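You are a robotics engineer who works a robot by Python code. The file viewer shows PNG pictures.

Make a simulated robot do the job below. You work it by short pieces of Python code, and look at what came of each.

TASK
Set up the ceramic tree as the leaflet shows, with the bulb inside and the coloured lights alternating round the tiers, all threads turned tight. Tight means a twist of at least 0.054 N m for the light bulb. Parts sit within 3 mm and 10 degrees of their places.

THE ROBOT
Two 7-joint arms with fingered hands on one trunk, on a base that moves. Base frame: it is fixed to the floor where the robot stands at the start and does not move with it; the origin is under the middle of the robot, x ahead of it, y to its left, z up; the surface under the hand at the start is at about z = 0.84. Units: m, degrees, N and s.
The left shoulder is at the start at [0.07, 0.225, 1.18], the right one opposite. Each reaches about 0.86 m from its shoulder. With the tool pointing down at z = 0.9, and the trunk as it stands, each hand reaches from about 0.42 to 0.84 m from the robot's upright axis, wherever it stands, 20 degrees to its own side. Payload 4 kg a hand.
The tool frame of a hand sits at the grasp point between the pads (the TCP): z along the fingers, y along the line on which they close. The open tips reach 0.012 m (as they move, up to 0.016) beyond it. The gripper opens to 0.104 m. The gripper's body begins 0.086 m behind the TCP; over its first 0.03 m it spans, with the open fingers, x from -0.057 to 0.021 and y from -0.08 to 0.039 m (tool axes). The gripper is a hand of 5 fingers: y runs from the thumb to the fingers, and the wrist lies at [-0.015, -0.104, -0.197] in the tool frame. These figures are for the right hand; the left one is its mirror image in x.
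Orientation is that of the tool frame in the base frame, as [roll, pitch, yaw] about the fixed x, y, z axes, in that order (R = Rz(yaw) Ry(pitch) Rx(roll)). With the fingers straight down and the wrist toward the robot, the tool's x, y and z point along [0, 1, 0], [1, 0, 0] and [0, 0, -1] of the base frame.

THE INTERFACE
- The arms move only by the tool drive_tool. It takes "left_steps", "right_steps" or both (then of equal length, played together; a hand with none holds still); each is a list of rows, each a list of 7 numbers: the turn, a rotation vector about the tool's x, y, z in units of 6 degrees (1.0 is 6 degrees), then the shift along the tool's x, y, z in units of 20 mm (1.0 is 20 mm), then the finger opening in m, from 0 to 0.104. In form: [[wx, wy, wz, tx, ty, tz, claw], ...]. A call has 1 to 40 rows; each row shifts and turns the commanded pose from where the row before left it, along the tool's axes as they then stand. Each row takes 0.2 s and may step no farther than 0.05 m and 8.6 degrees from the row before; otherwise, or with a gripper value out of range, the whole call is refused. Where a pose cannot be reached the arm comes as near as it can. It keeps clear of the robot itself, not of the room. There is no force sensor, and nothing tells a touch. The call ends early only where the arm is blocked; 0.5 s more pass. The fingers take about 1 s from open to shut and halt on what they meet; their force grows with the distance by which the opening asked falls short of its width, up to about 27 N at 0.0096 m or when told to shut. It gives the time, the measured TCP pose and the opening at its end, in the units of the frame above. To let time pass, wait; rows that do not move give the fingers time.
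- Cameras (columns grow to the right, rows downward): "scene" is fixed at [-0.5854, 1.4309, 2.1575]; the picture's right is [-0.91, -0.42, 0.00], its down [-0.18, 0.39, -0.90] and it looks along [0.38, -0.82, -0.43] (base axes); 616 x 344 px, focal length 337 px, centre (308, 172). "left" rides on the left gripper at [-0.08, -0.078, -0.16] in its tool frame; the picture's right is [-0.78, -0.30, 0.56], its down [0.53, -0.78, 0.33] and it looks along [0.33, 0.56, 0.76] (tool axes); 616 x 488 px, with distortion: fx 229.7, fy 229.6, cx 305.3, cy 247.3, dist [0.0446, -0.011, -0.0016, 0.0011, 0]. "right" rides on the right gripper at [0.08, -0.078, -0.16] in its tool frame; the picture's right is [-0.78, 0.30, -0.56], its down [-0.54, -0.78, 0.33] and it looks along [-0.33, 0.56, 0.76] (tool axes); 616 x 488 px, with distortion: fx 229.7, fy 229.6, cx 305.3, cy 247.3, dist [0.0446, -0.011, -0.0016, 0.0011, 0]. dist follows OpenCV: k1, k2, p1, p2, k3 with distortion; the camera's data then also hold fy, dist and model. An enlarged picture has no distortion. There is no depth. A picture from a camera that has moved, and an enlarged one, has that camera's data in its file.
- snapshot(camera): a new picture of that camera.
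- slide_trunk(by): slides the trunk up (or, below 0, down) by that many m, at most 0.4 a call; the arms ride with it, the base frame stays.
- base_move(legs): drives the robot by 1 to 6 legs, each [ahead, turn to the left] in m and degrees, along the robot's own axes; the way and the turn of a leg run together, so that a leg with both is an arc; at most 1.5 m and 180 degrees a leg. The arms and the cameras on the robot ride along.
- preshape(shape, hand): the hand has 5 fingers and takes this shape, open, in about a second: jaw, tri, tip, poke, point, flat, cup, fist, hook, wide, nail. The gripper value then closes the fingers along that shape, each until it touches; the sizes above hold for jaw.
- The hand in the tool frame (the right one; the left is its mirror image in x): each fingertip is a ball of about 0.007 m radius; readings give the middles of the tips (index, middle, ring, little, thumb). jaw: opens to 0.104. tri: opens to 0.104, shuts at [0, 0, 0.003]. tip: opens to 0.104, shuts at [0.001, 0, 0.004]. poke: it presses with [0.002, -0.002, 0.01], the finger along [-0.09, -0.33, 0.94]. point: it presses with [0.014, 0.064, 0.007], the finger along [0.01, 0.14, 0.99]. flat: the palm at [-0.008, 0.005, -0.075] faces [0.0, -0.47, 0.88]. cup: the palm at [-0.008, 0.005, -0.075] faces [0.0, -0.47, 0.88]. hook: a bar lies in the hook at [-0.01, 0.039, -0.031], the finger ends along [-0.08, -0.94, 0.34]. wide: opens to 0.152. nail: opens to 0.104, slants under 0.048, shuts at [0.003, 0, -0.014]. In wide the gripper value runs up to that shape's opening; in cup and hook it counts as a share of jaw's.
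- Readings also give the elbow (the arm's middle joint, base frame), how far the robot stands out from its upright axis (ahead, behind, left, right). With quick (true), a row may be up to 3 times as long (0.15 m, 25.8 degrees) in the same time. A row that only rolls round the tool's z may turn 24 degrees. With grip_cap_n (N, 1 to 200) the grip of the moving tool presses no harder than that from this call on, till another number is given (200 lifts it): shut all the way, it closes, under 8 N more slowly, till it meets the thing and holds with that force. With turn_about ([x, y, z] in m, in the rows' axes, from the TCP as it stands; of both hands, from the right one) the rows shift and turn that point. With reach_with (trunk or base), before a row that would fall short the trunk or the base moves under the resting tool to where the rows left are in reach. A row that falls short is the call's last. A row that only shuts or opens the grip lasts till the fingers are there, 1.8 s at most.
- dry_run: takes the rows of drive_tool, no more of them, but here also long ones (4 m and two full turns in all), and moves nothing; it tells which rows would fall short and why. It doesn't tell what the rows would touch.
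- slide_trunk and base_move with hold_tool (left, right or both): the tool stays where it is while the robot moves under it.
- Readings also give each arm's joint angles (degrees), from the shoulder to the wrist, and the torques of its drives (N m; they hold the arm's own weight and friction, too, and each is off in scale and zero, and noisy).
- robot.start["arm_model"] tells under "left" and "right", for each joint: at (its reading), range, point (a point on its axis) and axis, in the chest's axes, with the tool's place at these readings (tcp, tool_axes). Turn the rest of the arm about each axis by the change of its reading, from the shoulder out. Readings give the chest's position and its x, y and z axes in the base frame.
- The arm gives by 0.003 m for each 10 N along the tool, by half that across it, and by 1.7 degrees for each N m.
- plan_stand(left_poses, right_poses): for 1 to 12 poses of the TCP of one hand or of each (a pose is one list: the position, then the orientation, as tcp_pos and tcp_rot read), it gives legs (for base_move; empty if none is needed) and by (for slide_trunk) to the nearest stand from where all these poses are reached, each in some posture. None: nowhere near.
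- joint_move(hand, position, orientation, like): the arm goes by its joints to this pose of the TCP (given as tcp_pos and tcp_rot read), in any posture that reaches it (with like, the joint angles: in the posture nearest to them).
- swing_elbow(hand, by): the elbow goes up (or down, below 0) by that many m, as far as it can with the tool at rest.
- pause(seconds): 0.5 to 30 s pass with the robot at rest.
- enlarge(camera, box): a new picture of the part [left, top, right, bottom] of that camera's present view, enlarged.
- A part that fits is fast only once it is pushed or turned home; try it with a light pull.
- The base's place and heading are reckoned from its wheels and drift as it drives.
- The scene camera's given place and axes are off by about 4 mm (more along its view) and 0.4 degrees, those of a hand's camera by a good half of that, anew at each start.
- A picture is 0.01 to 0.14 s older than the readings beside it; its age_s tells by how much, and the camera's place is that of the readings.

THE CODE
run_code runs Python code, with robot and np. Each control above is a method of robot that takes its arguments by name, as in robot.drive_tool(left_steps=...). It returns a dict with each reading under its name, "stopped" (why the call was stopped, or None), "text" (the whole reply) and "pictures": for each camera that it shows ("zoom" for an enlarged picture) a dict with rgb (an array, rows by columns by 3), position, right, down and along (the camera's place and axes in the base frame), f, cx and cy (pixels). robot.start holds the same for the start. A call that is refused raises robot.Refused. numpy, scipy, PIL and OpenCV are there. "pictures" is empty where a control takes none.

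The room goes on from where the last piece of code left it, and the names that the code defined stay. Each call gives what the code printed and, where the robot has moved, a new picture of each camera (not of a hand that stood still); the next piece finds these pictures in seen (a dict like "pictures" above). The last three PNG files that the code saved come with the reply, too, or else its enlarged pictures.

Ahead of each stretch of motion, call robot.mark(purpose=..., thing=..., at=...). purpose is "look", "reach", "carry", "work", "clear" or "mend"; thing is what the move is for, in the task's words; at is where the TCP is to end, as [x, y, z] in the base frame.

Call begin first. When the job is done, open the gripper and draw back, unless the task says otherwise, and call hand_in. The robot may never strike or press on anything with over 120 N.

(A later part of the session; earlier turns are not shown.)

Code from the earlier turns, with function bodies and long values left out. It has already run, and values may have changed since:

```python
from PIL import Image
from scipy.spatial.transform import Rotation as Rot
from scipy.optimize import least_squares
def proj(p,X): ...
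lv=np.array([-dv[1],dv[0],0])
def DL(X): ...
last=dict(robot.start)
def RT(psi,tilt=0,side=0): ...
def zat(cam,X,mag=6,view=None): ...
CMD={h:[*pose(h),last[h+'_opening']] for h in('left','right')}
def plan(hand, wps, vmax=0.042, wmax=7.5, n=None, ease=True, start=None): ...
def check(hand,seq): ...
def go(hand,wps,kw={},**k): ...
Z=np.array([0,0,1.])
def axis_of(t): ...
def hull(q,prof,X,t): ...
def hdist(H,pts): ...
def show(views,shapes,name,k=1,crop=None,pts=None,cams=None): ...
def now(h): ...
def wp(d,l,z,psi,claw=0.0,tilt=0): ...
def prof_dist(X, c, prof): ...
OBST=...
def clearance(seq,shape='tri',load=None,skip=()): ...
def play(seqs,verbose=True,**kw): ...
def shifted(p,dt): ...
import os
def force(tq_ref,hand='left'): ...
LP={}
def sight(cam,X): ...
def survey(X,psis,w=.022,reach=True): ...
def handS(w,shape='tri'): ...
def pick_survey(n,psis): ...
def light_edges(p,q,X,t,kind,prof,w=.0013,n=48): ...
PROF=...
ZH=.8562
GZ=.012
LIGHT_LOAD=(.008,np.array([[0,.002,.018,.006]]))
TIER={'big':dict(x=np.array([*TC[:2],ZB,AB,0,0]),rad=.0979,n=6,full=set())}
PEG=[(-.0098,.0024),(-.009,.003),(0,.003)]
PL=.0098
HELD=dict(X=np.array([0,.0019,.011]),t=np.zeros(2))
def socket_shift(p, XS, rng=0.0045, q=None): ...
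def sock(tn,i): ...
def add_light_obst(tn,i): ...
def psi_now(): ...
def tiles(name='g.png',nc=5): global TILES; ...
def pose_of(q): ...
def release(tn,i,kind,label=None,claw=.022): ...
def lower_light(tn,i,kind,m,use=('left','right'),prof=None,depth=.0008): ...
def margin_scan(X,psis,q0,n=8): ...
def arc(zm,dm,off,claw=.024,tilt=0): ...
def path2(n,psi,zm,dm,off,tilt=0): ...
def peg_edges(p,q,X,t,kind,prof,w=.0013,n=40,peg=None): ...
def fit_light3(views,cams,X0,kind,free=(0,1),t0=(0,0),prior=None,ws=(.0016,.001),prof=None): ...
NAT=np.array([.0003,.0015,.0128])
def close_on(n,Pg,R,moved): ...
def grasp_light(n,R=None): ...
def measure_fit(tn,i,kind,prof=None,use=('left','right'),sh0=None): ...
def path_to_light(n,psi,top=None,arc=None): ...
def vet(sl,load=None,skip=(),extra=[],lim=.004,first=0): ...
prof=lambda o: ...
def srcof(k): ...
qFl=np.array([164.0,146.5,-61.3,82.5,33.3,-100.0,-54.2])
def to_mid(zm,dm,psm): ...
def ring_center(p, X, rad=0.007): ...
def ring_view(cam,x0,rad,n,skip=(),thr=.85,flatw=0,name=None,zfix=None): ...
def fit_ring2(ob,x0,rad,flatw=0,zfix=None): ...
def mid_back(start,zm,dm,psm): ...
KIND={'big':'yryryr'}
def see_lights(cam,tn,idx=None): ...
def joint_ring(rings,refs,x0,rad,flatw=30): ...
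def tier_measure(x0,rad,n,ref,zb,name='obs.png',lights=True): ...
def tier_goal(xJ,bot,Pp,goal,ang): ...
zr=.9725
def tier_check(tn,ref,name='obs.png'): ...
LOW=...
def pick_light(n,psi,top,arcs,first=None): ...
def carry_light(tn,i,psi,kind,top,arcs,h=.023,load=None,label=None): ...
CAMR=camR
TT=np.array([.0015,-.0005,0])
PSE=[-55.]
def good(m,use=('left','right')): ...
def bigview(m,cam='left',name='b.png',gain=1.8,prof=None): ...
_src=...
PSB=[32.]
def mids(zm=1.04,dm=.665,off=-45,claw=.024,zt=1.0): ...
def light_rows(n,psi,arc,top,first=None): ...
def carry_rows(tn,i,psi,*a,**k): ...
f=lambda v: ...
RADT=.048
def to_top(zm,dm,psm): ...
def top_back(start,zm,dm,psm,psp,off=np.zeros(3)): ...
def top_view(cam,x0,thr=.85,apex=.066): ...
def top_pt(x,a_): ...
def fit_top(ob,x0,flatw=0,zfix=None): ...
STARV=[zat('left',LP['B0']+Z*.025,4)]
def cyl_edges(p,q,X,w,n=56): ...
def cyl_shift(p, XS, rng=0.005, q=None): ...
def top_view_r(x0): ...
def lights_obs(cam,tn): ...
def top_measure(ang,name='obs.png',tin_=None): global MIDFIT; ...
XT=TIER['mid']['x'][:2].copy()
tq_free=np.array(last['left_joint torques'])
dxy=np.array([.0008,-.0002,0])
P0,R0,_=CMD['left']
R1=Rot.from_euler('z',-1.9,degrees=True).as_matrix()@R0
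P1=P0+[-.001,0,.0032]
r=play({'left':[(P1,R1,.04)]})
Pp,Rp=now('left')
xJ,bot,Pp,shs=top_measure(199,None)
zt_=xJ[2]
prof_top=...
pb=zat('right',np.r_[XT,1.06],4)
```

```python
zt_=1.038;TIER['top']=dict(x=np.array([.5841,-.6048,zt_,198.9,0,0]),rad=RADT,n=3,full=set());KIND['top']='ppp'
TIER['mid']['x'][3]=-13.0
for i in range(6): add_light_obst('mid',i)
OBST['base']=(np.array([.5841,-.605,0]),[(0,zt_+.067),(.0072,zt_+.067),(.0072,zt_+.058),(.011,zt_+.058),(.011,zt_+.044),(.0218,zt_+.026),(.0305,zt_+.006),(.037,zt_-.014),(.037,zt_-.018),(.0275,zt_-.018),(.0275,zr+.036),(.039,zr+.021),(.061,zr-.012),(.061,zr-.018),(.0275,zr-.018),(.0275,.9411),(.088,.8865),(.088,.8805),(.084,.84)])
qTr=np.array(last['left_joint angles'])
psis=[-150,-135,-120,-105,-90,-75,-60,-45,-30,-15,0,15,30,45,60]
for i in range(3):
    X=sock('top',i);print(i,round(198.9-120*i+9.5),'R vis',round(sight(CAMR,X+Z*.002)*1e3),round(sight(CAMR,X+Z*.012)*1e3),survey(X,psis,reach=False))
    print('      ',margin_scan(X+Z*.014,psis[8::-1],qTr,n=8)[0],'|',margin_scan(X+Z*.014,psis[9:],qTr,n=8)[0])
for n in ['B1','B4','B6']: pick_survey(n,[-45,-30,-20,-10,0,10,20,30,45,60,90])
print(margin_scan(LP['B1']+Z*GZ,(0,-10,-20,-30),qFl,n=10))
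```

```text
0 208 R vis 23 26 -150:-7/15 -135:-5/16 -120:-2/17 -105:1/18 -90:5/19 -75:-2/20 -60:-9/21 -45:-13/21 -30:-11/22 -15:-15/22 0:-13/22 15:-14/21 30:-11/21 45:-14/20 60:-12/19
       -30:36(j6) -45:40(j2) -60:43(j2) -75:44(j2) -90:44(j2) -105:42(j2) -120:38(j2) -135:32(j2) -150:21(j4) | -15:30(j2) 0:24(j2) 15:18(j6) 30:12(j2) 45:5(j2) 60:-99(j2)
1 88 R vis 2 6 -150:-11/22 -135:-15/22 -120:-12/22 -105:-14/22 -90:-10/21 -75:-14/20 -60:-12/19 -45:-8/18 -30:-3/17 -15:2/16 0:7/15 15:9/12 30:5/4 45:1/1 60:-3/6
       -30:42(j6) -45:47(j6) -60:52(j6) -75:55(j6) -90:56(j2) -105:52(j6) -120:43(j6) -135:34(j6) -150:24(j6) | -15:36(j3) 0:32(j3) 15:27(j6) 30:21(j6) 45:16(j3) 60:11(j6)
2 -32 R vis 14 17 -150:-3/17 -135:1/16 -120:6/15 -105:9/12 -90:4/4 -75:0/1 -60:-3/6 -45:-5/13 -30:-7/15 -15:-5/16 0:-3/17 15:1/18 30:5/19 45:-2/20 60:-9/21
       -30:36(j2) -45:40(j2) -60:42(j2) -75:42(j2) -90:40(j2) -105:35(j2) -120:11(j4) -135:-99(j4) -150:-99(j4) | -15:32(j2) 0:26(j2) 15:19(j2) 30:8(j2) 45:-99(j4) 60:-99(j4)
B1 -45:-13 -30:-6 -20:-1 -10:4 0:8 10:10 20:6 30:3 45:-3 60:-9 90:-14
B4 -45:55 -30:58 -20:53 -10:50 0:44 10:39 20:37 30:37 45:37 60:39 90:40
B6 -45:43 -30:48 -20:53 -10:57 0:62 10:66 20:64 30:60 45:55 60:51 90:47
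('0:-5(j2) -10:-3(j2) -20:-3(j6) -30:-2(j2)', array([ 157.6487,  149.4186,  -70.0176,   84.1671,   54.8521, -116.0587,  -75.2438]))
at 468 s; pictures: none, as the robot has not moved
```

```python
def detail(X,R,w,n=4):
    S=handS(w);P=X-R@np.array([.0005,.0015,.013])+Z*.0015;d=prof_dist(P+S[:,:3]@R.T,*OBST['base'])-S[:,3];o=np.argsort(d)[:n]
    return [(int(j),round(d[j]*1e3,1)) for j in o]
X=sock('top',0)
for ps in(-100,-95,-90,-85,-80):
    print(ps,'w12',detail(X,RT(ps),.008),'w19',detail(X,RT(ps),.019))
for sd in(-8,-5,5,8):
    print('side',sd,[(ps,detail(X,RT(ps,0,sd),.019,2)) for ps in(-95,-88,-80,-72)])
print(np.round(handS(.019),3)[[0,1,2,5,6,7,13,14,15,16,17,18,19]])
for i,pl in((1,(8,12,16,20)),(2,(-112,-108,-104,-100))):
    print(i,[(ps,detail(sock('top',i),RT(ps),.019,2)) for ps in pl])
```

```text
-100 w12 [(18, np.float64(5.0)), (19, np.float64(8.5)), (15, np.float64(8.9)), (5, np.float64(11.6))] w19 [(18, np.float64(3.2)), (19, np.float64(7.5)), (15, np.float64(8.9)), (17, np.float64(12.3))]
-95 w12 [(18, np.float64(5.9)), (15, np.float64(7.5)), (17, np.float64(9.2)), (19, np.float64(9.8))] w19 [(18, np.float64(4.6)), (15, np.float64(7.5)), (19, np.float64(9.2)), (17, np.float64(9.2))]
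-90 w12 [(15, np.float64(6.2)), (17, np.float64(6.3)), (18, np.float64(6.9)), (5, np.float64(9.5))] w19 [(18, np.float64(6.1)), (15, np.float64(6.2)), (17, np.float64(6.3)), (19, np.float64(11.0))]
-85 w12 [(17, np.float64(3.7)), (15, np.float64(5.2)), (18, np.float64(7.9)), (5, np.float64(8.5))] w19 [(17, np.float64(3.7)), (15, np.float64(5.2)), (18, np.float64(7.5)), (5, np.float64(11.9))]
-80 w12 [(17, np.float64(0.3)), (15, np.float64(4.6)), (5, np.float64(7.4)), (18, np.float64(8.9))] w19 [(17, np.float64(0.3)), (15, np.float64(4.6)), (18, np.float64(8.9)), (5, np.float64(10.5))]
side -8 [(-95, [(15, np.float64(2.4)), (18, np.float64(3.4))]), (-88, [(15, np.float64(-0.9)), (17, np.float64(2.7))]), (-80, [(15, np.float64(-3.7)), (17, np.float64(-3.4))]), (-72, [(17, np.float64(-7.2)), (15, np.float64(-4.9))])]
side -5 [(-95, [(18, np.float64(3.8)), (15, np.float64(4.0))]), (-88, [(15, np.float64(1.4)), (17, np.float64(3.1))]), (-80, [(17, np.float64(-2.0)), (15, np.float64(-0.7))]), (-72, [(17, np.float64(-7.0)), (15, np.float64(-1.5))])]
side 5 [(-95, [(18, np.float64(5.4)), (15, np.float64(11.5))]), (-88, [(18, np.float64(7.4)), (17, np.float64(7.7))]), (-80, [(17, np.float64(3.6)), (18, np.float64(9.7))]), (-72, [(17, np.float64(0.3)), (14, np.float64(8.2))])]
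side 8 [(-95, [(18, np.float64(5.8)), (17, np.float64(12.9))]), (-88, [(18, np.float64(7.8)), (17, np.float64(9.6))]), (-80, [(17, np.float64(6.3)), (18, np.float64(10.2))]), (-72, [(17, np.float64(3.7)), (5, np.float64(9.7))])]
[[-0.009  0.016  0.004  0.008]
 [-0.01   0.025 -0.009  0.011]
 [-0.01   0.031 -0.023  0.01 ]
 [ 0.009  0.016  0.004  0.008]
 [ 0.01   0.025 -0.009  0.011]
 [ 0.01   0.031 -0.023  0.01 ]
 [ 0.03   0.03  -0.04   0.012]
 [ 0.047  0.02  -0.05   0.012]
 [ 0.025 -0.003 -0.05   0.01 ]
 [ 0.027  0.013 -0.04   0.011]
 [ 0.04   0.003 -0.052  0.01 ]
 [ 0.    -0.016  0.003  0.008]
 [ 0.    -0.021 -0.02   0.012]]
1 [(8, [(0, np.float64(7.5)), (18, np.float64(10.7))]), (12, [(0, np.float64(8.6)), (18, np.float64(9.6))]), (16, [(18, np.float64(8.4)), (0, np.float64(9.8))]), (20, [(18, np.float64(7.3)), (0, np.float64(11.0))])]
2 [(-112, [(0, np.float64(7.2)), (18, np.float64(10.5))]), (-108, [(0, np.float64(8.3)), (18, np.float64(9.3))]), (-104, [(18, np.float64(8.2)), (0, np.float64(9.5))]), (-100, [(18, np.float64(7.0)), (0, np.float64(10.6))])]
at 468 s; pictures: none, as the robot has not moved
```

```python
def outward(tn,i):
    v=sock(tn,i)-TIER[tn]['x'][:3];v[2]=0;return v/np.linalg.norm(v)
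def carry_rows_top(i,psi,h=.023,zm=1.09,dm=.665,off=-30,side=0,vmax=.042):
    PSE[0]=psi;PSB[0]=psi_now();XS=sock('top',i);u=outward('top',i);P0,R0,_=CMD['left'];up=[(P0+Z*z,R0,0.0) for z in(.003,.009,.018)]
    d0,l0,z0=DL(P0);ps0=psi_now();R=RT(psi,0,side);Pe=XS+Z*h-R@HELD['X']-TT+u*.005;zt=1.155 if i!=1 else 1.125
    Pt=Pe+u*.008;Pt[2]=zt
    wl=[(P0+Z*.04,R0,0.0),wp(d0+.03,l0-.04 if l0>.42 else l0+.002,z0+.09,ps0-4,0.0)]+mids(zm=zm,dm=dm,off=off,claw=0.0,zt=zt+.02)[::-1]+[(Pt+lv*.008,RT(psi+(-55-psi)*.04,0,side),0.0),(Pe+Z*.025+u*.004,R,0.0),(Pe,R,0.0)]
    sl=up+plan('left',wl,start=up[-1],vmax=vmax)
    return sl if len(sl)<40 else up+plan('left',wl,start=up[-1],vmax=.047,wmax=8.4)
def carry_top(i,psi,arcs,side=0,go_=True):
    XS=sock('top',i);errs=[]
    for arc_ in arcs:
        sl=carry_rows_top(i,psi,side=side,**arc_);Pe,R,_=sl[-1]
        try: c_=vet(sl,load=LIGHT_LOAD,extra=[(Pe-Z*.025,R,0.0)],first=3,lim=.006);break
        except RuntimeError as e: errs.append(str(e)[:200])
    else: raise RuntimeError(errs)
    print(' arc',arc_,len(sl),c_)
    if go_: robot.mark(purpose='carry',thing='purple light',at=[float(v) for v in XS+Z*GZ]);play({'left':sl})
_ms=_src.replace("else: sh[c],sc[c]=socket_shift(V[c],XS)","else: sh[c],sc[c]=right_shift(V[c],XS) if (c=='right' and tn in('top','apex')) else socket_shift(V[c],XS)");exec(_ms)
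def right_shift(p,XS):
    sh,sc=cyl_shift(p,XS,rng=.004)
    if sc<.42:
        X=top_pt(TIER['top']['x'],0)+Z*.001;s2,c2=cyl_shift(zat('right',X),X,rng=.004) if 0 not in TIER['top']['full'] else (sh,0)
        if c2>sc: sh,sc=s2,c2
    return sh,round(sc+.35,2)
TOPH=[dict(zm=1.11,dm=.67,off=-5),dict(zm=1.11,dm=.67,off=-20),dict(zm=1.10,dm=.665,off=-35)]
first=[(CMD['left'][0]+Z*.03,CMD['left'][1],.04)]
for n,psi,arcs in(('B4',-15,TOPH),('B6',35,TOPH),('B1',8,LOW)):
    for arc_ in arcs:
        sl=light_rows(n,psi,arc_,1.15,first);dn=(sl[-1][0]-Z*.027,sl[-1][1],.024)
        print(n,arc_,len(sl),check('left',sl)[:40],'|',check('left',sl+[dn])[:40],{k:v[0] for k,v in clearance(sl[1:]).items() if v[0]<.04 and k in('leaf','base','star')})
```

```text
B4 {'zm': 1.11, 'dm': 0.67, 'off': -5} 30 every row is in reach | every row is in reach {'base': 0.032}
B4 {'zm': 1.11, 'dm': 0.67, 'off': -20} 30 every row is in reach | every row is in reach {'base': 0.032}
B4 {'zm': 1.1, 'dm': 0.665, 'off': -35} 30 every row is in reach | every row is in reach {'base': 0.032}
B6 {'zm': 1.11, 'dm': 0.67, 'off': -5} 32 every row is in reach | every row is in reach {'base': 0.032}
B6 {'zm': 1.11, 'dm': 0.67, 'off': -20} 32 every row is in reach | every row is in reach {'base': 0.032}
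B6 {'zm': 1.1, 'dm': 0.665, 'off': -35} 33 every row is in reach | every row is in reach {'base': 0.032}
B1 {'zm': 0.98, 'dm': 0.655, 'off': -50} 28 left hand would fall short: row 26, 27,  | left hand would fall short: row 26, 27,  {'base': 0.032, 'star': 0.009}
B1 {'zm': 0.98, 'dm': 0.655, 'off': -35} 28 left hand would fall short: row 26, 27,  | left hand would fall short: row 26, 27,  {'base': 0.032, 'star': 0.009}
B1 {'zm': 0.975, 'dm': 0.66, 'off': -60} 28 every row is in reach | every row is in reach {'leaf': 0.037, 'base': 0.032, 'star': 0.009}
B1 {'zm': 0.97, 'dm': 0.655, 'off': -45} 28 left hand would fall short: row 26, 27,  | left hand would fall short: row 26, 27,  {'base': 0.032, 'star': 0.009}
B1 {'zm': 0.99, 'dm': 0.67, 'off': -45} 28 left hand would fall short: row 26, 27,  | left hand would fall short: row 26, 27,  {'leaf': 0.037, 'base': 0.032, 'star': 0.009}
at 468 s; pictures: scene
```

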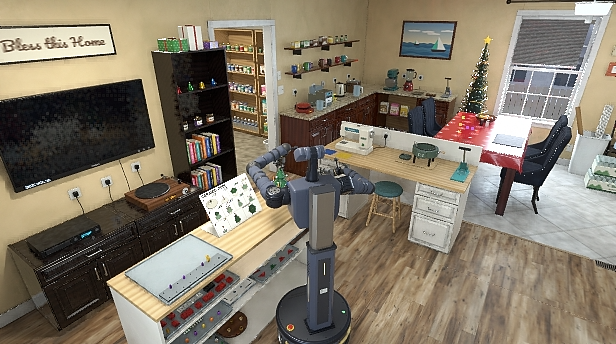

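```python
TB=np.array([.002,.0005,.003]);TT=np.array([0,-.0008,0])
pick_light('B4',-15,1.15,TOPH,first=first)
HELD['X']=np.array([.0005,.0015,.013])
carry_top(0,-90,TOPH[1:],side=2)
m=measure_fit('top',0,'p');tiles()
```

```text
arc {'zm': 1.11, 'dm': 0.67, 'off': -5} 30
left t 474.8 P [0.6048 0.4245 0.8909] err mm [ 2.2 -3.6  1.7] deg [-0.  -0.3 -0.1] open 0.0235 q [120.2, 141.8, -81.0, 54.6, 89.3, -84.8, -70.2]
  B4 moved [ 1.2  0.9 -0.6] in tool [ 4.9  1.2 35.6] good 0.93 44
  B4 moved [1.6 0.3 0.7] in tool [-3.1  1.3 16.6] good 0.87 47
left t 477.4 P [0.6057 0.4289 0.8687] err mm [ 3.1 -0.5  3.5] deg [-0.1 -0.3 -0.1] open 0.0033 q [122.1, 141.0, -82.6, 50.8, 88.6, -83.5, -73.4]
  held [ 1.2  1.4 14.3] lean [1.  1.7] 0.7 33 0.0033 [[-0.0104, 0.0064, 0.0054], [0.0091, 0.0091, 0.0033], [0.0, -0.0105, 0.0026]]
 arc {'zm': 1.11, 'dm': 0.67, 'off': -20} 35 0.02
left t 484.8 P [ 0.5336 -0.6213  1.0766] err mm [ 0.3 -1.8  1.6] deg [ 0.4 -0.2 -0.4] open 0.0028 q [93.7, 19.6, -78.9, 75.6, 87.3, -66.2, 1.3]
  L[1.2 0.2 0.4]/1.42 R[ 0.5 -1.1 -0.9]/0.99 | in tool [ 2.5  0.2 13.2] lean [-6.5 -5. ] good 0.63 [30, 29] | tip to mouth [  0.3  -0.3 -14.6] foot 24.3
at 485 s; pictures: scene, left, g.png
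```

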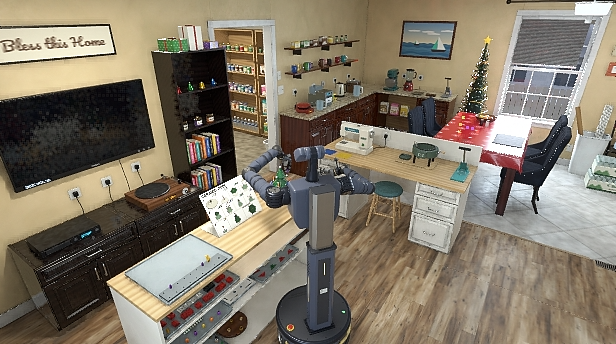

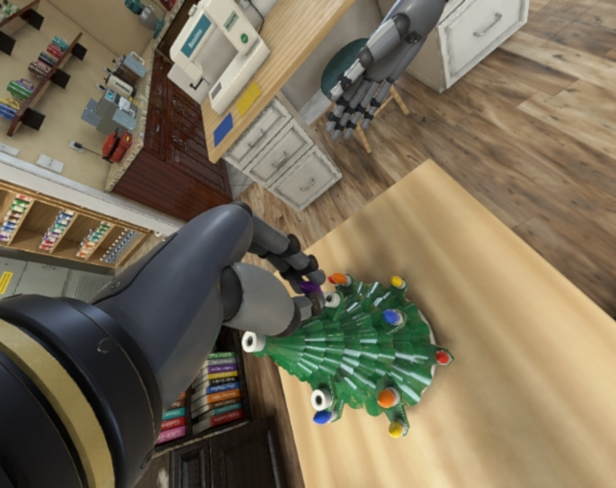

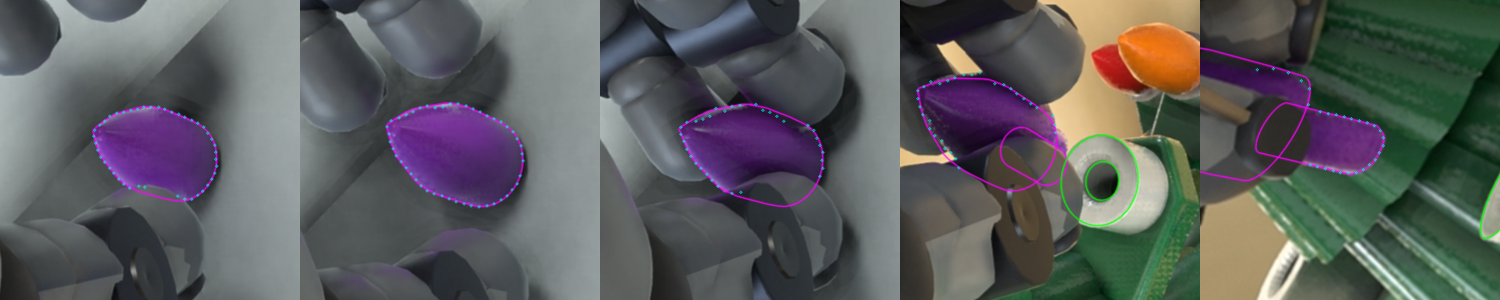

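```python
m=measure_fit('top',0,'p');TILES=[];bigview(m,'left','a.png');bigview(m,'right','b.png')
```

```text
L[1.2 0.2 0.4]/1.42 R[ 0.5 -1.1 -1. ]/0.95 | in tool [ 2.5  0.1 13.2] lean [-6.9 -4.9] good 0.69 [30, 31] | tip to mouth [  0.1  -0.4 -14.6] foot 24.3
at 485 s; pictures: a.png, b.png
```

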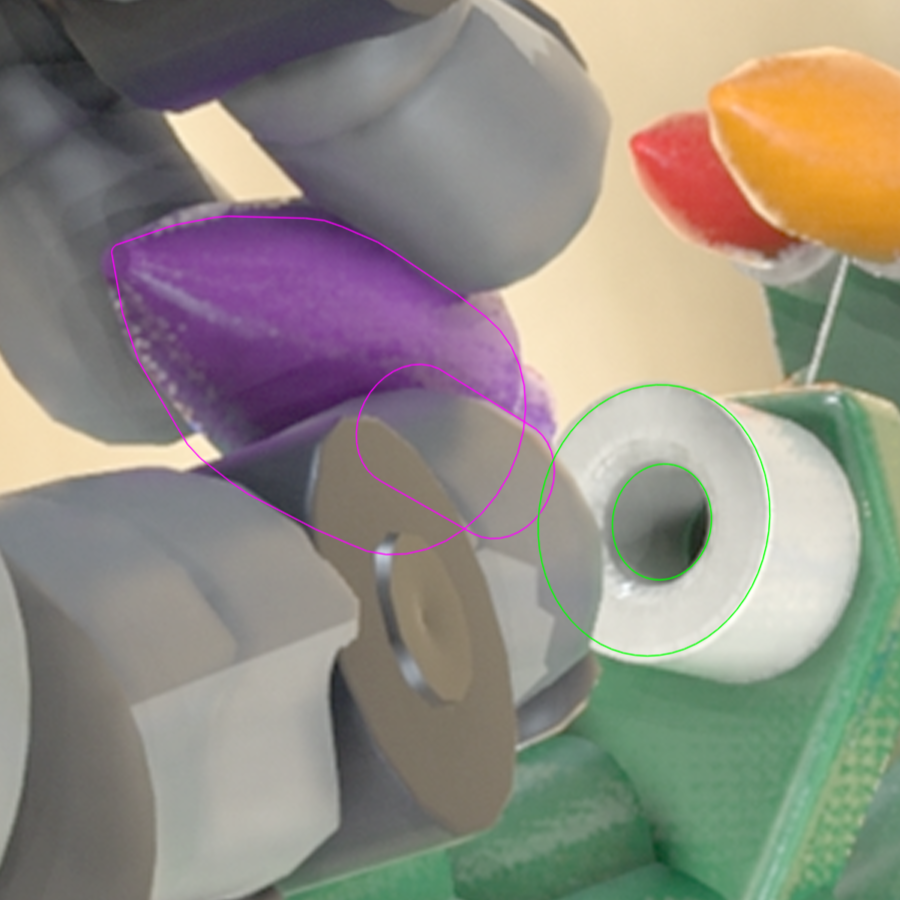

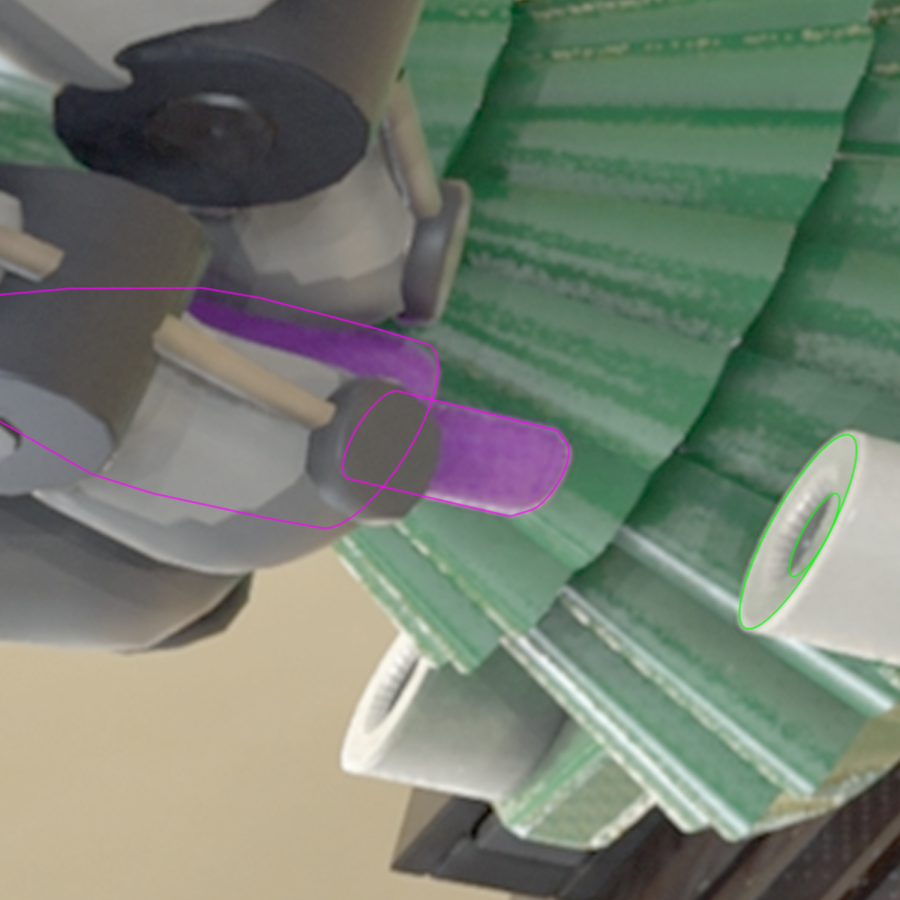

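```python
def manual_fit(m,bodyp,pegp,kind,prof=None,use_right=True):
    prof=prof or PROF;XS=m['XS'];y=m['y'].copy();Xc=(y[:3]+XS)/2+Z*.008
    pl=zat('left',Xc);ql=shifted(pl,m['sh']['left']);c=(proj(ql,Xc)+.5)*3
    cv_=lambda P:((np.array(P,float).reshape(-1,2)-449.5+c)+.5)/3-.5
    B,G=cv_(bodyp),cv_(pegp);y0=y.copy()
    if use_right:
        pr=zat('right',Xc);qr=shifted(pr,m['sh']['right']);Cr=light_edges(pr,qr,y[:3],y[3:],kind,prof,.001);Dr=peg_edges(pr,qr,y[:3],y[3:],kind,prof,.001)
    def f(v):
        r=[hdist(hull(ql,prof,v[:3],v[3:]),B)*1.5,hdist(hull(ql,PEG,v[:3],v[3:]),G)*2,(v-y0)/np.array([.005,.005,.005,.3,.3])]
        if use_right:
            if len(Cr): r.append(hdist(hull(qr,prof,v[:3],v[3:]),Cr)*.5)
            if len(Dr): r.append(hdist(hull(qr,PEG,v[:3],v[3:]),Dr))
        return np.concatenate(r)
    s=least_squares(f,y,x_scale=[1e-3,1e-3,1e-3,.03,.03],loss='soft_l1');y=s.x;Pp,Rp=now('left')
    HELD['X']=Rp.T@(y[:3]-Pp-m['sh']['left']);HELD['t']=y[3:].copy();tip=y[:3]-axis_of(y[3:])*PL
    m=dict(m,y=y,tip=tip,err=XS-tip);print(f"in tool {np.round(HELD['X']*1e3,1)} lean {np.degrees(y[3:]).round(1)} res {np.abs(s.fun).max():.1f} tip to mouth {np.round(m['err']*1e3,1)} foot {(y[2]-XS[2])*1e3:.1f}")
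    return m
m=manual_fit(m,[(106,262),(150,222),(200,203),(270,198),(300,198),(503,297),(517,335),(523,365),(115,310),(140,375),(185,430),(222,455)],[(530,368),(545,385),(555,415),(555,435)],'p')
bigview(m,'left','a.png');bigview(m,'right','b.png')
```

```text
in tool [ 1.4  1.3 12.6] lean [-3.6 -2.2] res 3.7 tip to mouth [  2.    1.  -15.1] foot 24.9
at 485 s; pictures: a.png, b.png
```

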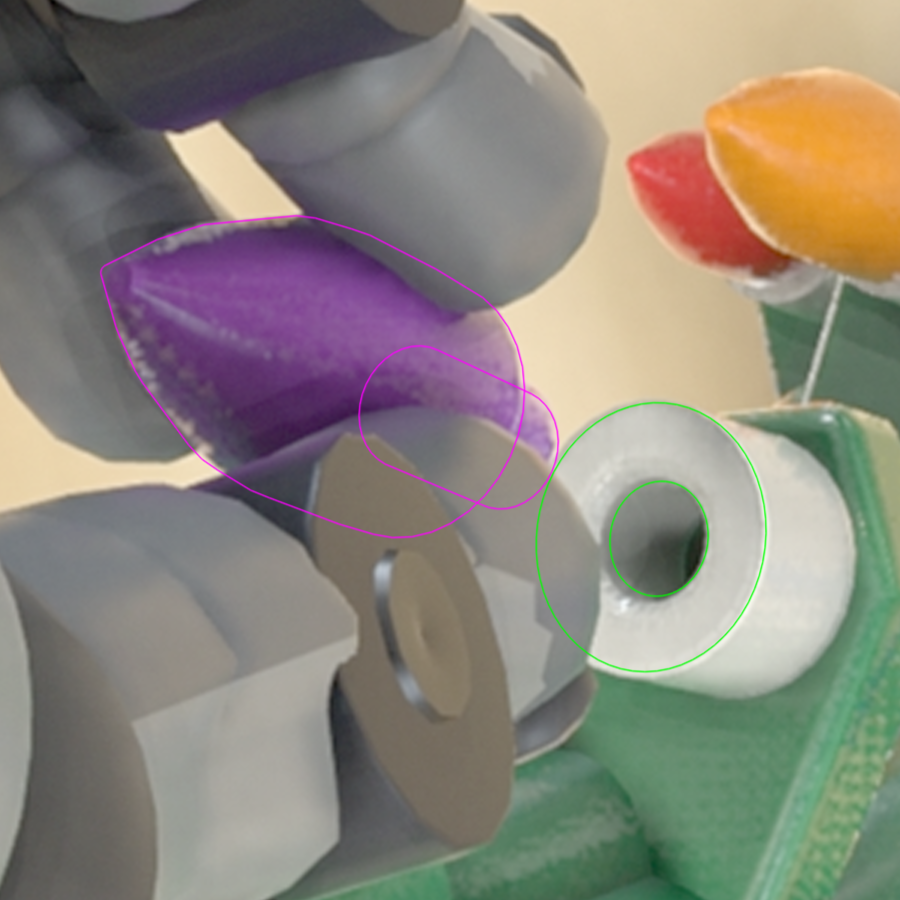

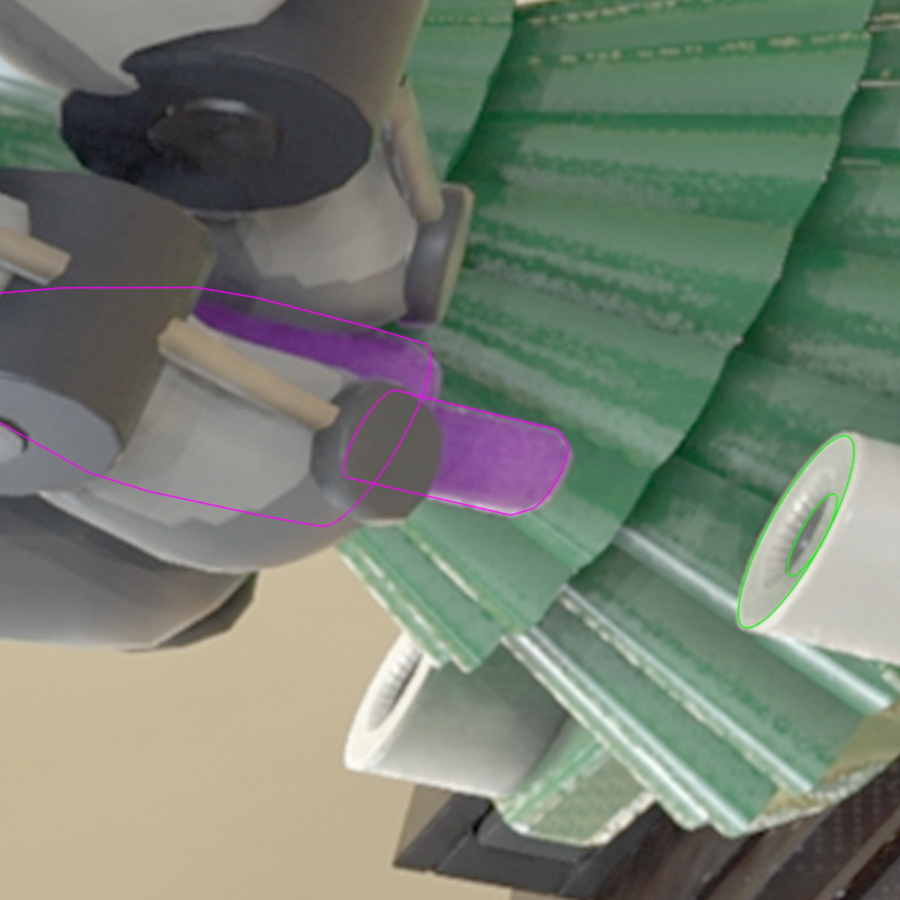

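```python
def lock(m):
    Pp,Rp=now('left');HELD['X']=Rp.T@(m['y'][:3]-Pp-m['sh']['left']);HELD['a']=Rp.T@axis_of(m['y'][3:]);HELD['ref']=zat('left',m['y'][:3]+Z*.012)
def t_of(a):
    s=least_squares(lambda t:axis_of(t)-a,np.zeros(2));return s.x
def remeasure(XS,kind,prof=None,use_right=True,shR=None):
    prof=prof or PROF;Pp,Rp=now('left');X0=Pp+Rp@HELD['X'];t=t_of(Rp@HELD['a']);Xc=(X0+XS)/2+Z*.005
    pl=zat('left',Xc);sl_,scl=socket_shift(pl,XS,rng=.003);X0=X0+sl_;ray_=X0-shifted(pl,sl_)['position'];ray_/=np.linalg.norm(ray_);sh={'left':sl_};sc={'left':scl};n=[99];k=0;res=0
    if use_right:
        pr=zat('right',Xc);sh['right'],sc['right']=(shR,9) if shR is not None else right_shift(pr,XS);qr=shifted(pr,sh['right'])
        for w in(.002,.001):
            X=X0+ray_*k;D=peg_edges(pr,qr,X,t,kind,prof,w);C=light_edges(pr,qr,X,t,kind,prof,w)
            if len(D)+len(C)<8: break
            s=least_squares(lambda v:np.r_[hdist(hull(qr,PEG,X0+ray_*v[0],t),D) if len(D) else [],hdist(hull(qr,prof,X0+ray_*v[0],t),C)*.4 if len(C) else [],v[0]/.001],[k],x_scale=1e-3,loss='soft_l1');k=s.x[0];res=np.median(np.abs(s.fun))
        n.append(len(D)+len(C))
    y=np.r_[X0+ray_*k,t];tip=y[:3]-axis_of(t)*PL
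    print('  '+' '.join(f"{c[0].upper()}{np.round(sh[c]*1e3,1)}/{sc[c]}" for c in sh)+f" along ray {k*1e3:.1f} res {res:.1f} n {n} lean {np.degrees(t).round(1)} | tip to mouth {np.round((XS-tip)*1e3,1)} foot {(y[2]-XS[2])*1e3:.1f}")
    return dict(y=y,tip=tip,err=XS-tip,XS=XS,g=1,P=Pp+sl_+ray_*k,n=n,sc=sc,sh=sh)
def part_aligned(m,h,frac=1.):
    ax=axis_of(m['y'][3:]);dR=Rot.from_rotvec(np.cross(ax,Z)*frac).as_matrix();arm=m['P']-m['tip']
    return CMD['left'][0]+m['err']+Z*h+(dR@arm-arm),dR@CMD['left'][1]
def duo(m,prof=None):
    bigview(m,'left','t1.png',prof=prof);bigview(m,'right','t2.png',prof=prof);Image.fromarray(np.hstack([np.array(Image.open(n_))[100:800,100:800] for n_ in('t1.png','t2.png')])).save('g.png');os.remove('t1.png');os.remove('t2.png')
lock(m);XS=m['XS'];P1,R1=part_aligned(m,.005,.55);Pa=P1+(m['P']-CMD['left'][0])
cl=clearance([(Pa,R1,.008),(Pa-Z*.013,R1,.008),(Pa-Z*.013,R1,.019)]);print({k:v for k,v in cl.items() if v[0]<.03})
robot.mark(purpose='work',thing='purple light',at=[float(v) for v in XS+Z*GZ])
play({'left':plan('left',[(P1,R1,0.0)],vmax=.005,wmax=2)})
m=remeasure(XS,'p');duo(m)
```

```text
{'base': (0.006, 2, 17)}
left t 485.9 P [ 0.5363 -0.6178  1.0662] err mm [0.3 0.2 1.3] deg [ 0.  -0.3 -0.2] open 0.0037 q [91.6, 21.4, -78.2, 77.1, 87.3, -64.0, 1.1]
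  L[2.3 0.4 0.7]/0.79 R[ 0.5 -1.  -0.8]/0.88 along ray -0.8 res 0.3 n [99, 32] lean [-1.6 -0.7] | tip to mouth [ 0.8 -1.3 -4.5] foot 14.3
at 486 s; pictures: scene, left, g.png
```

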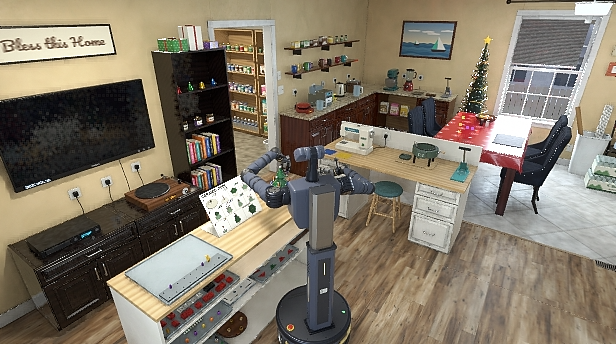

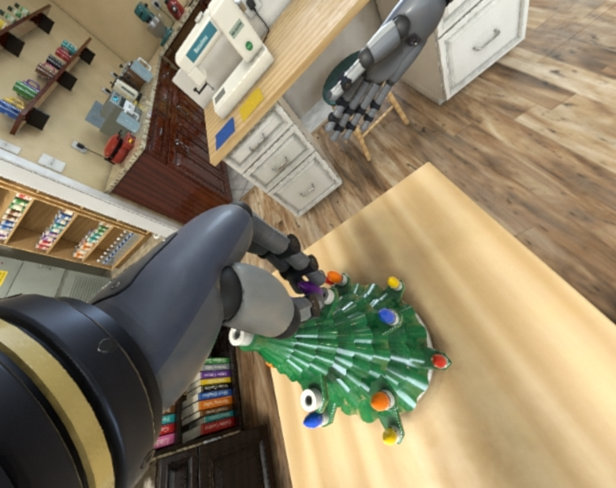

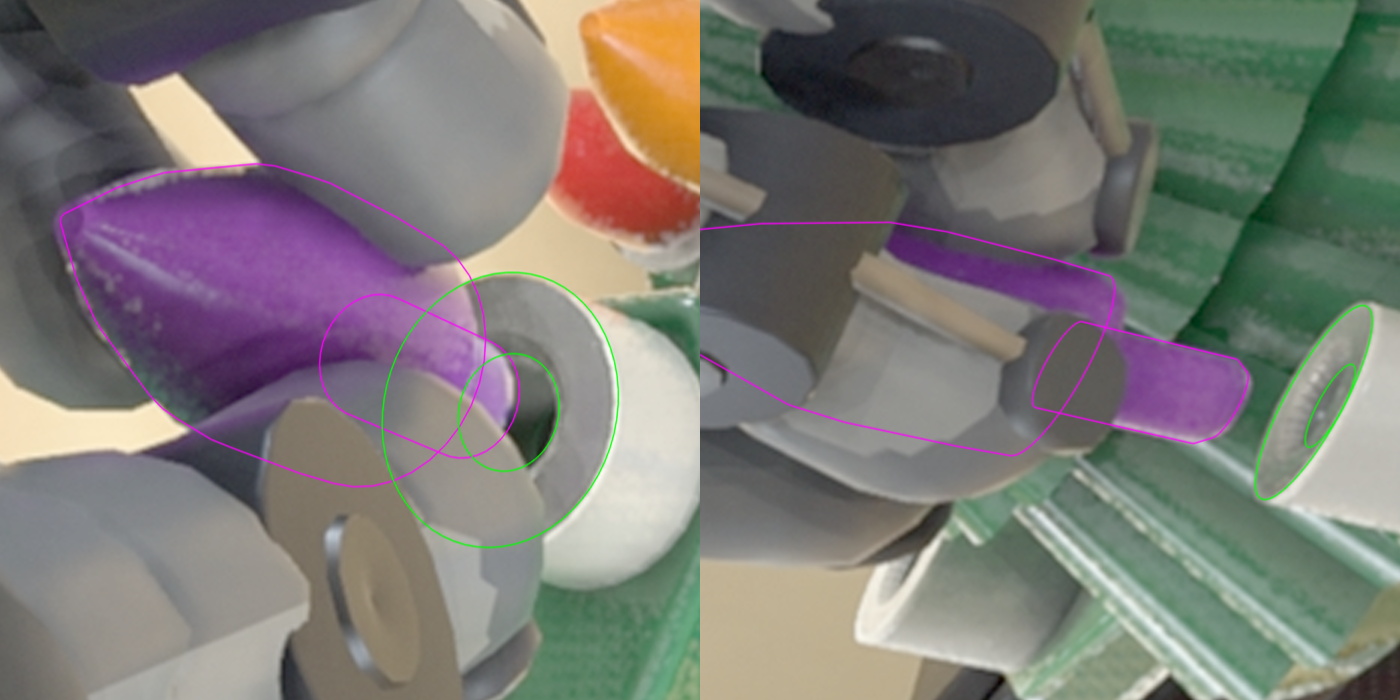

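```python
lower_light('top',0,'p',m,use=('left',),depth=.002)
def peek(XS,name='g.png'):
    ims=[]
    for c in('left','right'):
        p=zat(c,XS+Z*.008);p['rgb']=np.clip(255*(p['rgb']/255.)**(1/1.5),0,255).astype(np.uint8);show([p],[],'t.png',k=2,crop=(XS+Z*.006,560));ims.append(np.array(Image.open('t.png')));os.remove('t.png')
    Image.fromarray(np.hstack(ims)).save(name)
peek(XS)
```

```text
foot by arm 1.6 by picture 1.6 0 F [ 0.1 -0.5 -0.5]
at 487 s; pictures: scene, left, g.png
```

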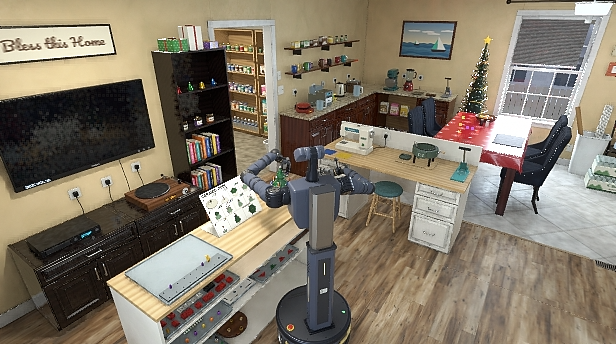

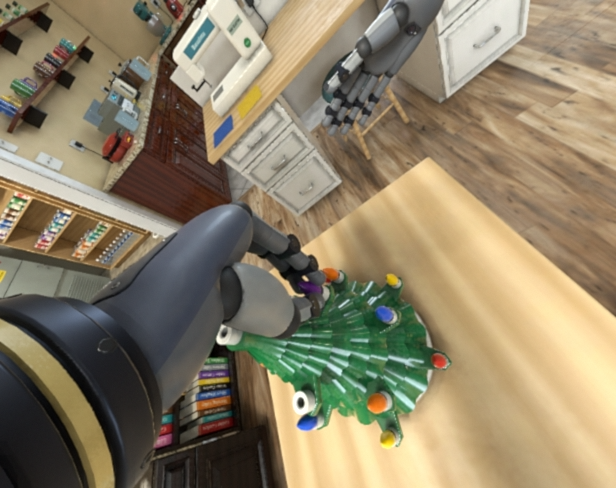

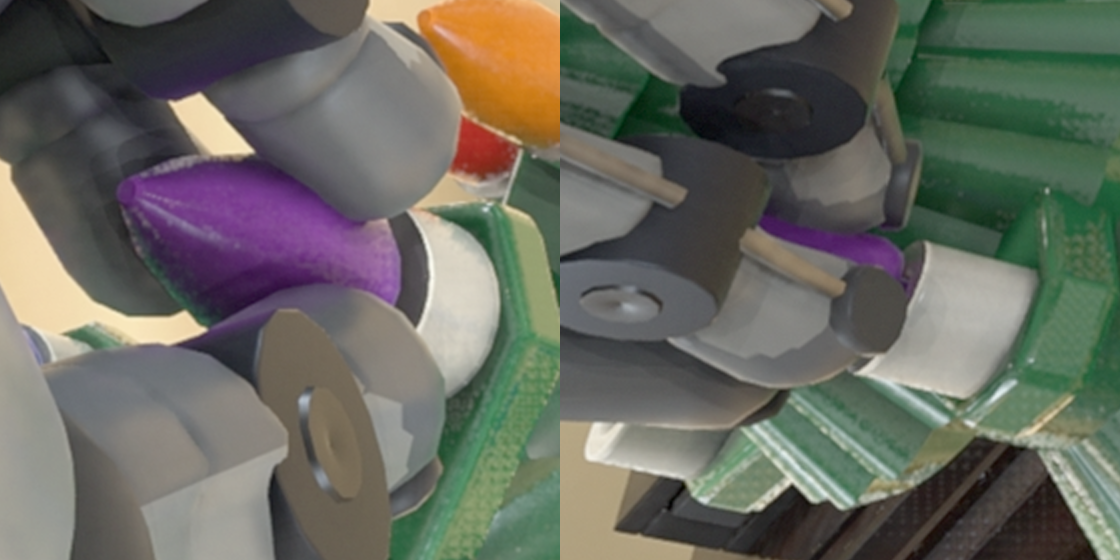

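```python
TILES=[];release('top',0,'p',claw=.02);TILES=[];peek(XS)
def leave_top(i):
    P0,R0,_=CMD['left'];u=outward('top',i);return [(P0+Z*.018+u*.0005,R0,.02),(P0+Z*.04+u*.005,R0,.022)]
def light_rows_top(n,psi,arc,i,zt=None):
    PSE[0]=psi_now();PSB[0]=psi;P0,R0,_=CMD['left'];ps0=psi_now();X=LP[n]-TB-RT(psi)@[NAT[0],NAT[1],0];d,l,_=DL(X);zt=zt or (1.15 if i!=1 else 1.12)
    Pt=P0+outward('top',i)*.012+lv*.012;Pt[2]=zt
    w=leave_top(i)+[(Pt,RT(ps0+(-55-ps0)*.06),.024)]+mids(claw=.024,zt=zt,**arc)+[wp(d+(.02 if l>.37 else .005),l-.035 if l>.42 else l+.003,ZH+GZ+.09,psi-3,.024),(X+Z*(GZ+.024),RT(psi),.024)]
    pre=[(P0+Z*.005,R0,.02)]
    sl=pre+plan('left',w,start=pre[-1]);return sl if len(sl)<40 else pre+plan('left',w,start=pre[-1],vmax=.047,wmax=8.4)
for arc_ in LOW+[dict(zm=.975,dm=.66,off=-75),dict(zm=1.0,dm=.67,off=-60)]:
    sl=light_rows_top('B1',8,arc_,0);dn=(sl[-1][0]-Z*.027,sl[-1][1],.024)
    print(arc_,len(sl),check('left',sl)[:40],'|',check('left',sl+[dn])[:40],{k:v[:2] for k,v in clearance(sl).items() if v[0]<.04 and k in('leaf','base','star','top0')})
```

```text
left t 488.6 P [ 0.5361 -0.62    1.0527] err mm [-0.5 -0.9  0.1] deg [ 0.  -0.3 -0.2] open 0.021 q [90.4, 21.5, -78.5, 77.3, 86.5, -63.0, 1.0]
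{'zm': 0.98, 'dm': 0.655, 'off': -50} 31 every row is in reach | every row is in reach {'base': (0.007, 0), 'star': (0.009, 30), 'top0': (0.004, 0)}
{'zm': 0.98, 'dm': 0.655, 'off': -35} 31 every row is in reach | every row is in reach {'base': (0.007, 0), 'star': (0.009, 30), 'top0': (0.004, 0)}
{'zm': 0.975, 'dm': 0.66, 'off': -60} 31 every row is in reach | every row is in reach {'leaf': (0.037, 15), 'base': (0.007, 0), 'star': (0.009, 30), 'top0': (0.004, 0)}
{'zm': 0.97, 'dm': 0.655, 'off': -45} 31 every row is in reach | every row is in reach {'base': (0.007, 0), 'star': (0.009, 30), 'top0': (0.004, 0)}
{'zm': 0.99, 'dm': 0.67, 'off': -45} 31 every row is in reach | every row is in reach {'leaf': (0.037, 15), 'base': (0.007, 0), 'star': (0.009, 30), 'top0': (0.004, 0)}
{'zm': 0.975, 'dm': 0.66, 'off': -75} 31 every row is in reach | every row is in reach {'leaf': (0.038, 15), 'base': (0.007, 0), 'star': (0.009, 30), 'top0': (0.004, 0)}
{'zm': 1.0, 'dm': 0.67, 'off': -60} 31 every row is in reach | every row is in reach {'base': (0.007, 0), 'star': (0.009, 30), 'top0': (0.004, 0)}
at 489 s; pictures: scene, left, g.png
```

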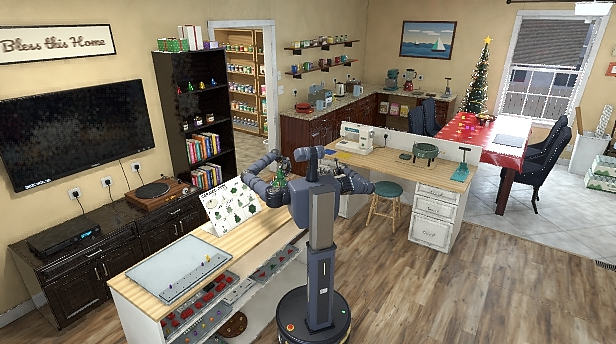

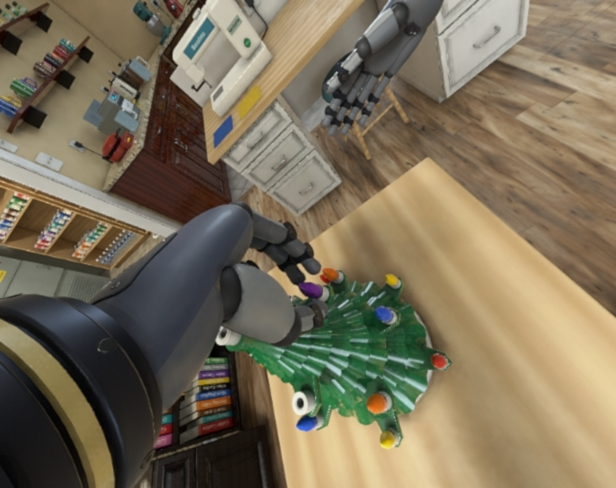

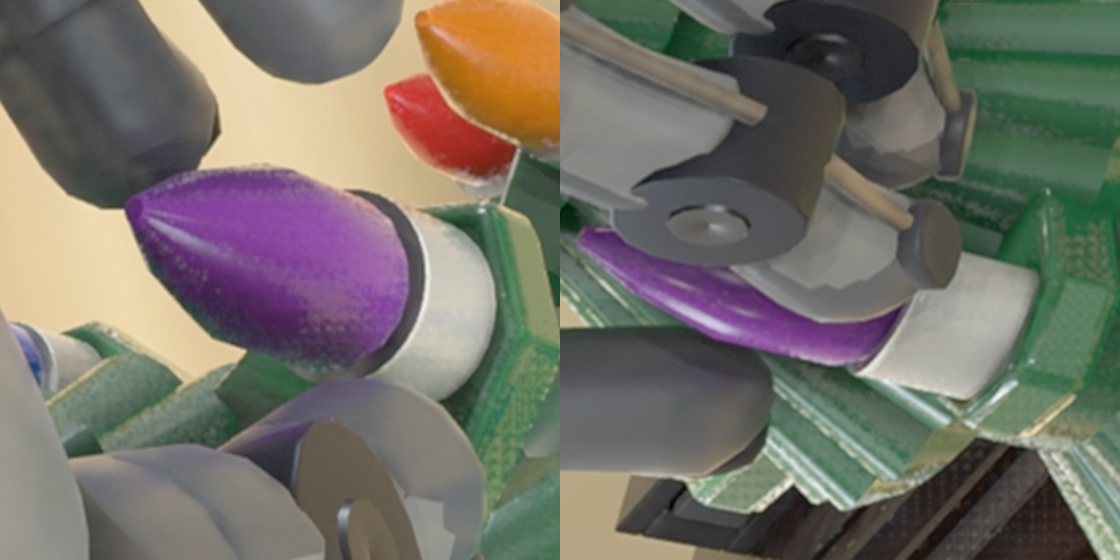

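```python
TB=np.array([.0005,-.0005,0.001])
sl=light_rows_top('B1',8,LOW[1],0);print(vet(sl,extra=[(sl[-1][0]-Z*.027,sl[-1][1],.024)],lim=.003))
robot.mark(purpose='reach',thing='purple light',at=[float(v) for v in LP['B1']+Z*GZ]);play({'left':sl})
grasp_light('B1');tiles();HELD['X']=np.array([.0005,.0015,.013])
for i,ps in((2,-106),(1,14)):
    for arc_ in LOW+[dict(zm=.96,dm=.645,off=-50),dict(zm=.975,dm=.66,off=-20)]:
        sl=carry_rows_top(i,ps,**arc_);dn=(sl[-1][0]-Z*.025,sl[-1][1],0.)
        print(i,arc_,len(sl),check('left',sl)[:40],'|',check('left',sl+[dn])[:40],{k:v[:2] for k,v in clearance(sl[3:],load=LIGHT_LOAD).items() if v[0]<.035 and k in('leaf','base','top0')})
```

```text
0.004
left t 496.4 P [0.5876 0.3039 0.8934] err mm [ 3.2 -0.1  2.2] deg [ 0.1 -0.3 -0. ] open 0.024 q [-40.3, 17.9, 99.8, 103.3, 62.6, -87.4, -27.9]
  B1 moved [-0.   0.2  0.2] in tool [ 0.8 -0.5 37.1] good 0.97 40
  B1 moved [ 0.8  0.1 -0.7] in tool [-0.1  2.  14.8] good 0.85 41
left t 499.2 P [0.5854 0.3048 0.8699] err mm [2.5 0.6 2.5] deg [ 0.2 -0.2 -0. ] open 0.0061 q [-39.1, 16.2, 98.1, 102.0, 61.6, -85.0, -30.3]
  held [ 0.4  2.3 15.4] lean [3.8 1.5] 0.64 28 0.0061 [[-0.0091, 0.0098, 0.0035], [0.0092, 0.0098, 0.0046], [-0.0003, -0.0109, 0.0035]]
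2 {'zm': 0.98, 'dm': 0.655, 'off': -50} 33 every row is in reach | every row is in reach {'base': (0.018, 29)}
2 {'zm': 0.98, 'dm': 0.655, 'off': -35} 33 every row is in reach | every row is in reach {'base': (0.018, 29)}
2 {'zm': 0.975, 'dm': 0.66, 'off': -60} 33 every row is in reach | every row is in reach {'base': (0.018, 29)}
2 {'zm': 0.97, 'dm': 0.655, 'off': -45} 33 every row is in reach | every row is in reach {'base': (0.018, 29)}
2 {'zm': 0.99, 'dm': 0.67, 'off': -45} 33 every row is in reach | every row is in reach {'base': (0.018, 29)}
2 {'zm': 0.96, 'dm': 0.645, 'off': -50} 33 every row is in reach | every row is in reach {'base': (0.018, 29)}
2 {'zm': 0.975, 'dm': 0.66, 'off': -20} 33 every row is in reach | every row is in reach {'base': (0.018, 29)}
1 {'zm': 0.98, 'dm': 0.655, 'off': -50} 30 left hand would fall short: row 26, 27,  | left hand would fall short: row 26, 27,  {'base': (0.02, 26)}
1 {'zm': 0.98, 'dm': 0.655, 'off': -35} 30 every row is in reach | every row is in reach {'base': (0.02, 26)}
1 {'zm': 0.975, 'dm': 0.66, 'off': -60} 31 every row is in reach | every row is in reach {'base': (0.02, 27)}
1 {'zm': 0.97, 'dm': 0.655, 'off': -45} 30 every row is in reach | every row is in reach {'base': (0.02, 26)}
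1 {'zm': 0.99, 'dm': 0.67, 'off': -45} 30 left hand would fall short: row 26, 27,  | left hand would fall short: row 26, 27,  {'base': (0.02, 26)}
1 {'zm': 0.96, 'dm': 0.645, 'off': -50} 30 every row is in reach | every row is in reach {'base': (0.02, 26)}
1 {'zm': 0.975, 'dm': 0.66, 'off': -20} 30 every row is in reach | every row is in reach {'base': (0.02, 26)}
at 499 s; pictures: scene, left, g.png
```

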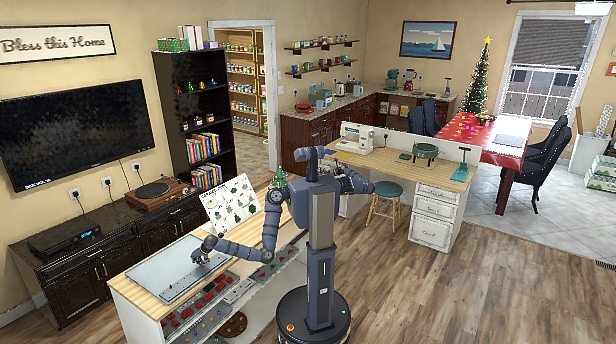

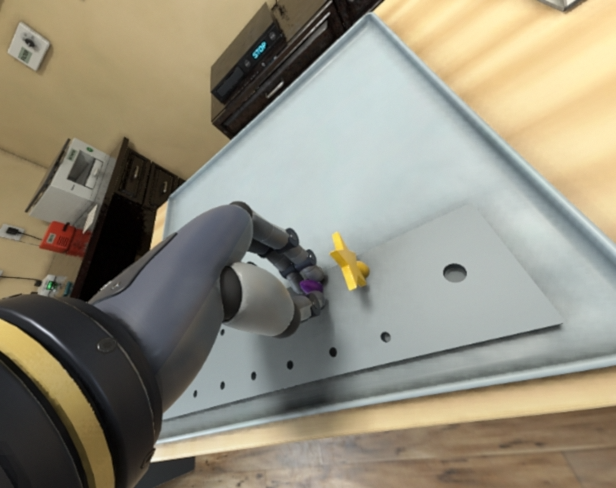

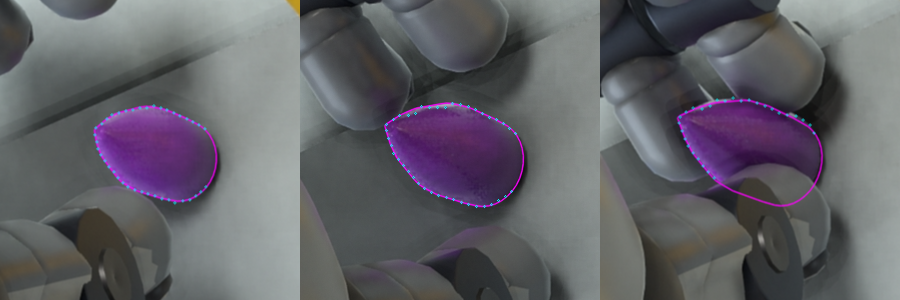

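```python
STARV.append(zat('left',LP['B0']+Z*.025,4))
HELD['X']=np.array([.0005,.0015,.0138]);HELD['t']=np.zeros(2)
carry_top(2,-106,[LOW[1],LOW[0]])
m=measure_fit('top',2,'p');TILES=[];bigview(m,'left','a.png');bigview(m,'right','b.png')
```

```text
arc {'zm': 0.98, 'dm': 0.655, 'off': -35} 33 0.008
left t 507.1 P [ 0.6243 -0.638   1.0754] err mm [ 0.1 -0.7 -0.4] deg [ 0.3 -0.3 -0.2] open 0.0058 q [85.8, 3.6, -41.1, 35.3, 72.3, -86.7, -45.3]
  L[2.2 0.4 0.1]/1.37 R[ 0.4 -1.1 -0.9]/0.75 | in tool [ 0.7  2.  13.6] lean [-2.2 -1.8] good 0.74 [40, 33] | tip to mouth [ -5.1   1.7 -14.2] foot 24.0
at 507 s; pictures: scene, left, a.png, b.png
```

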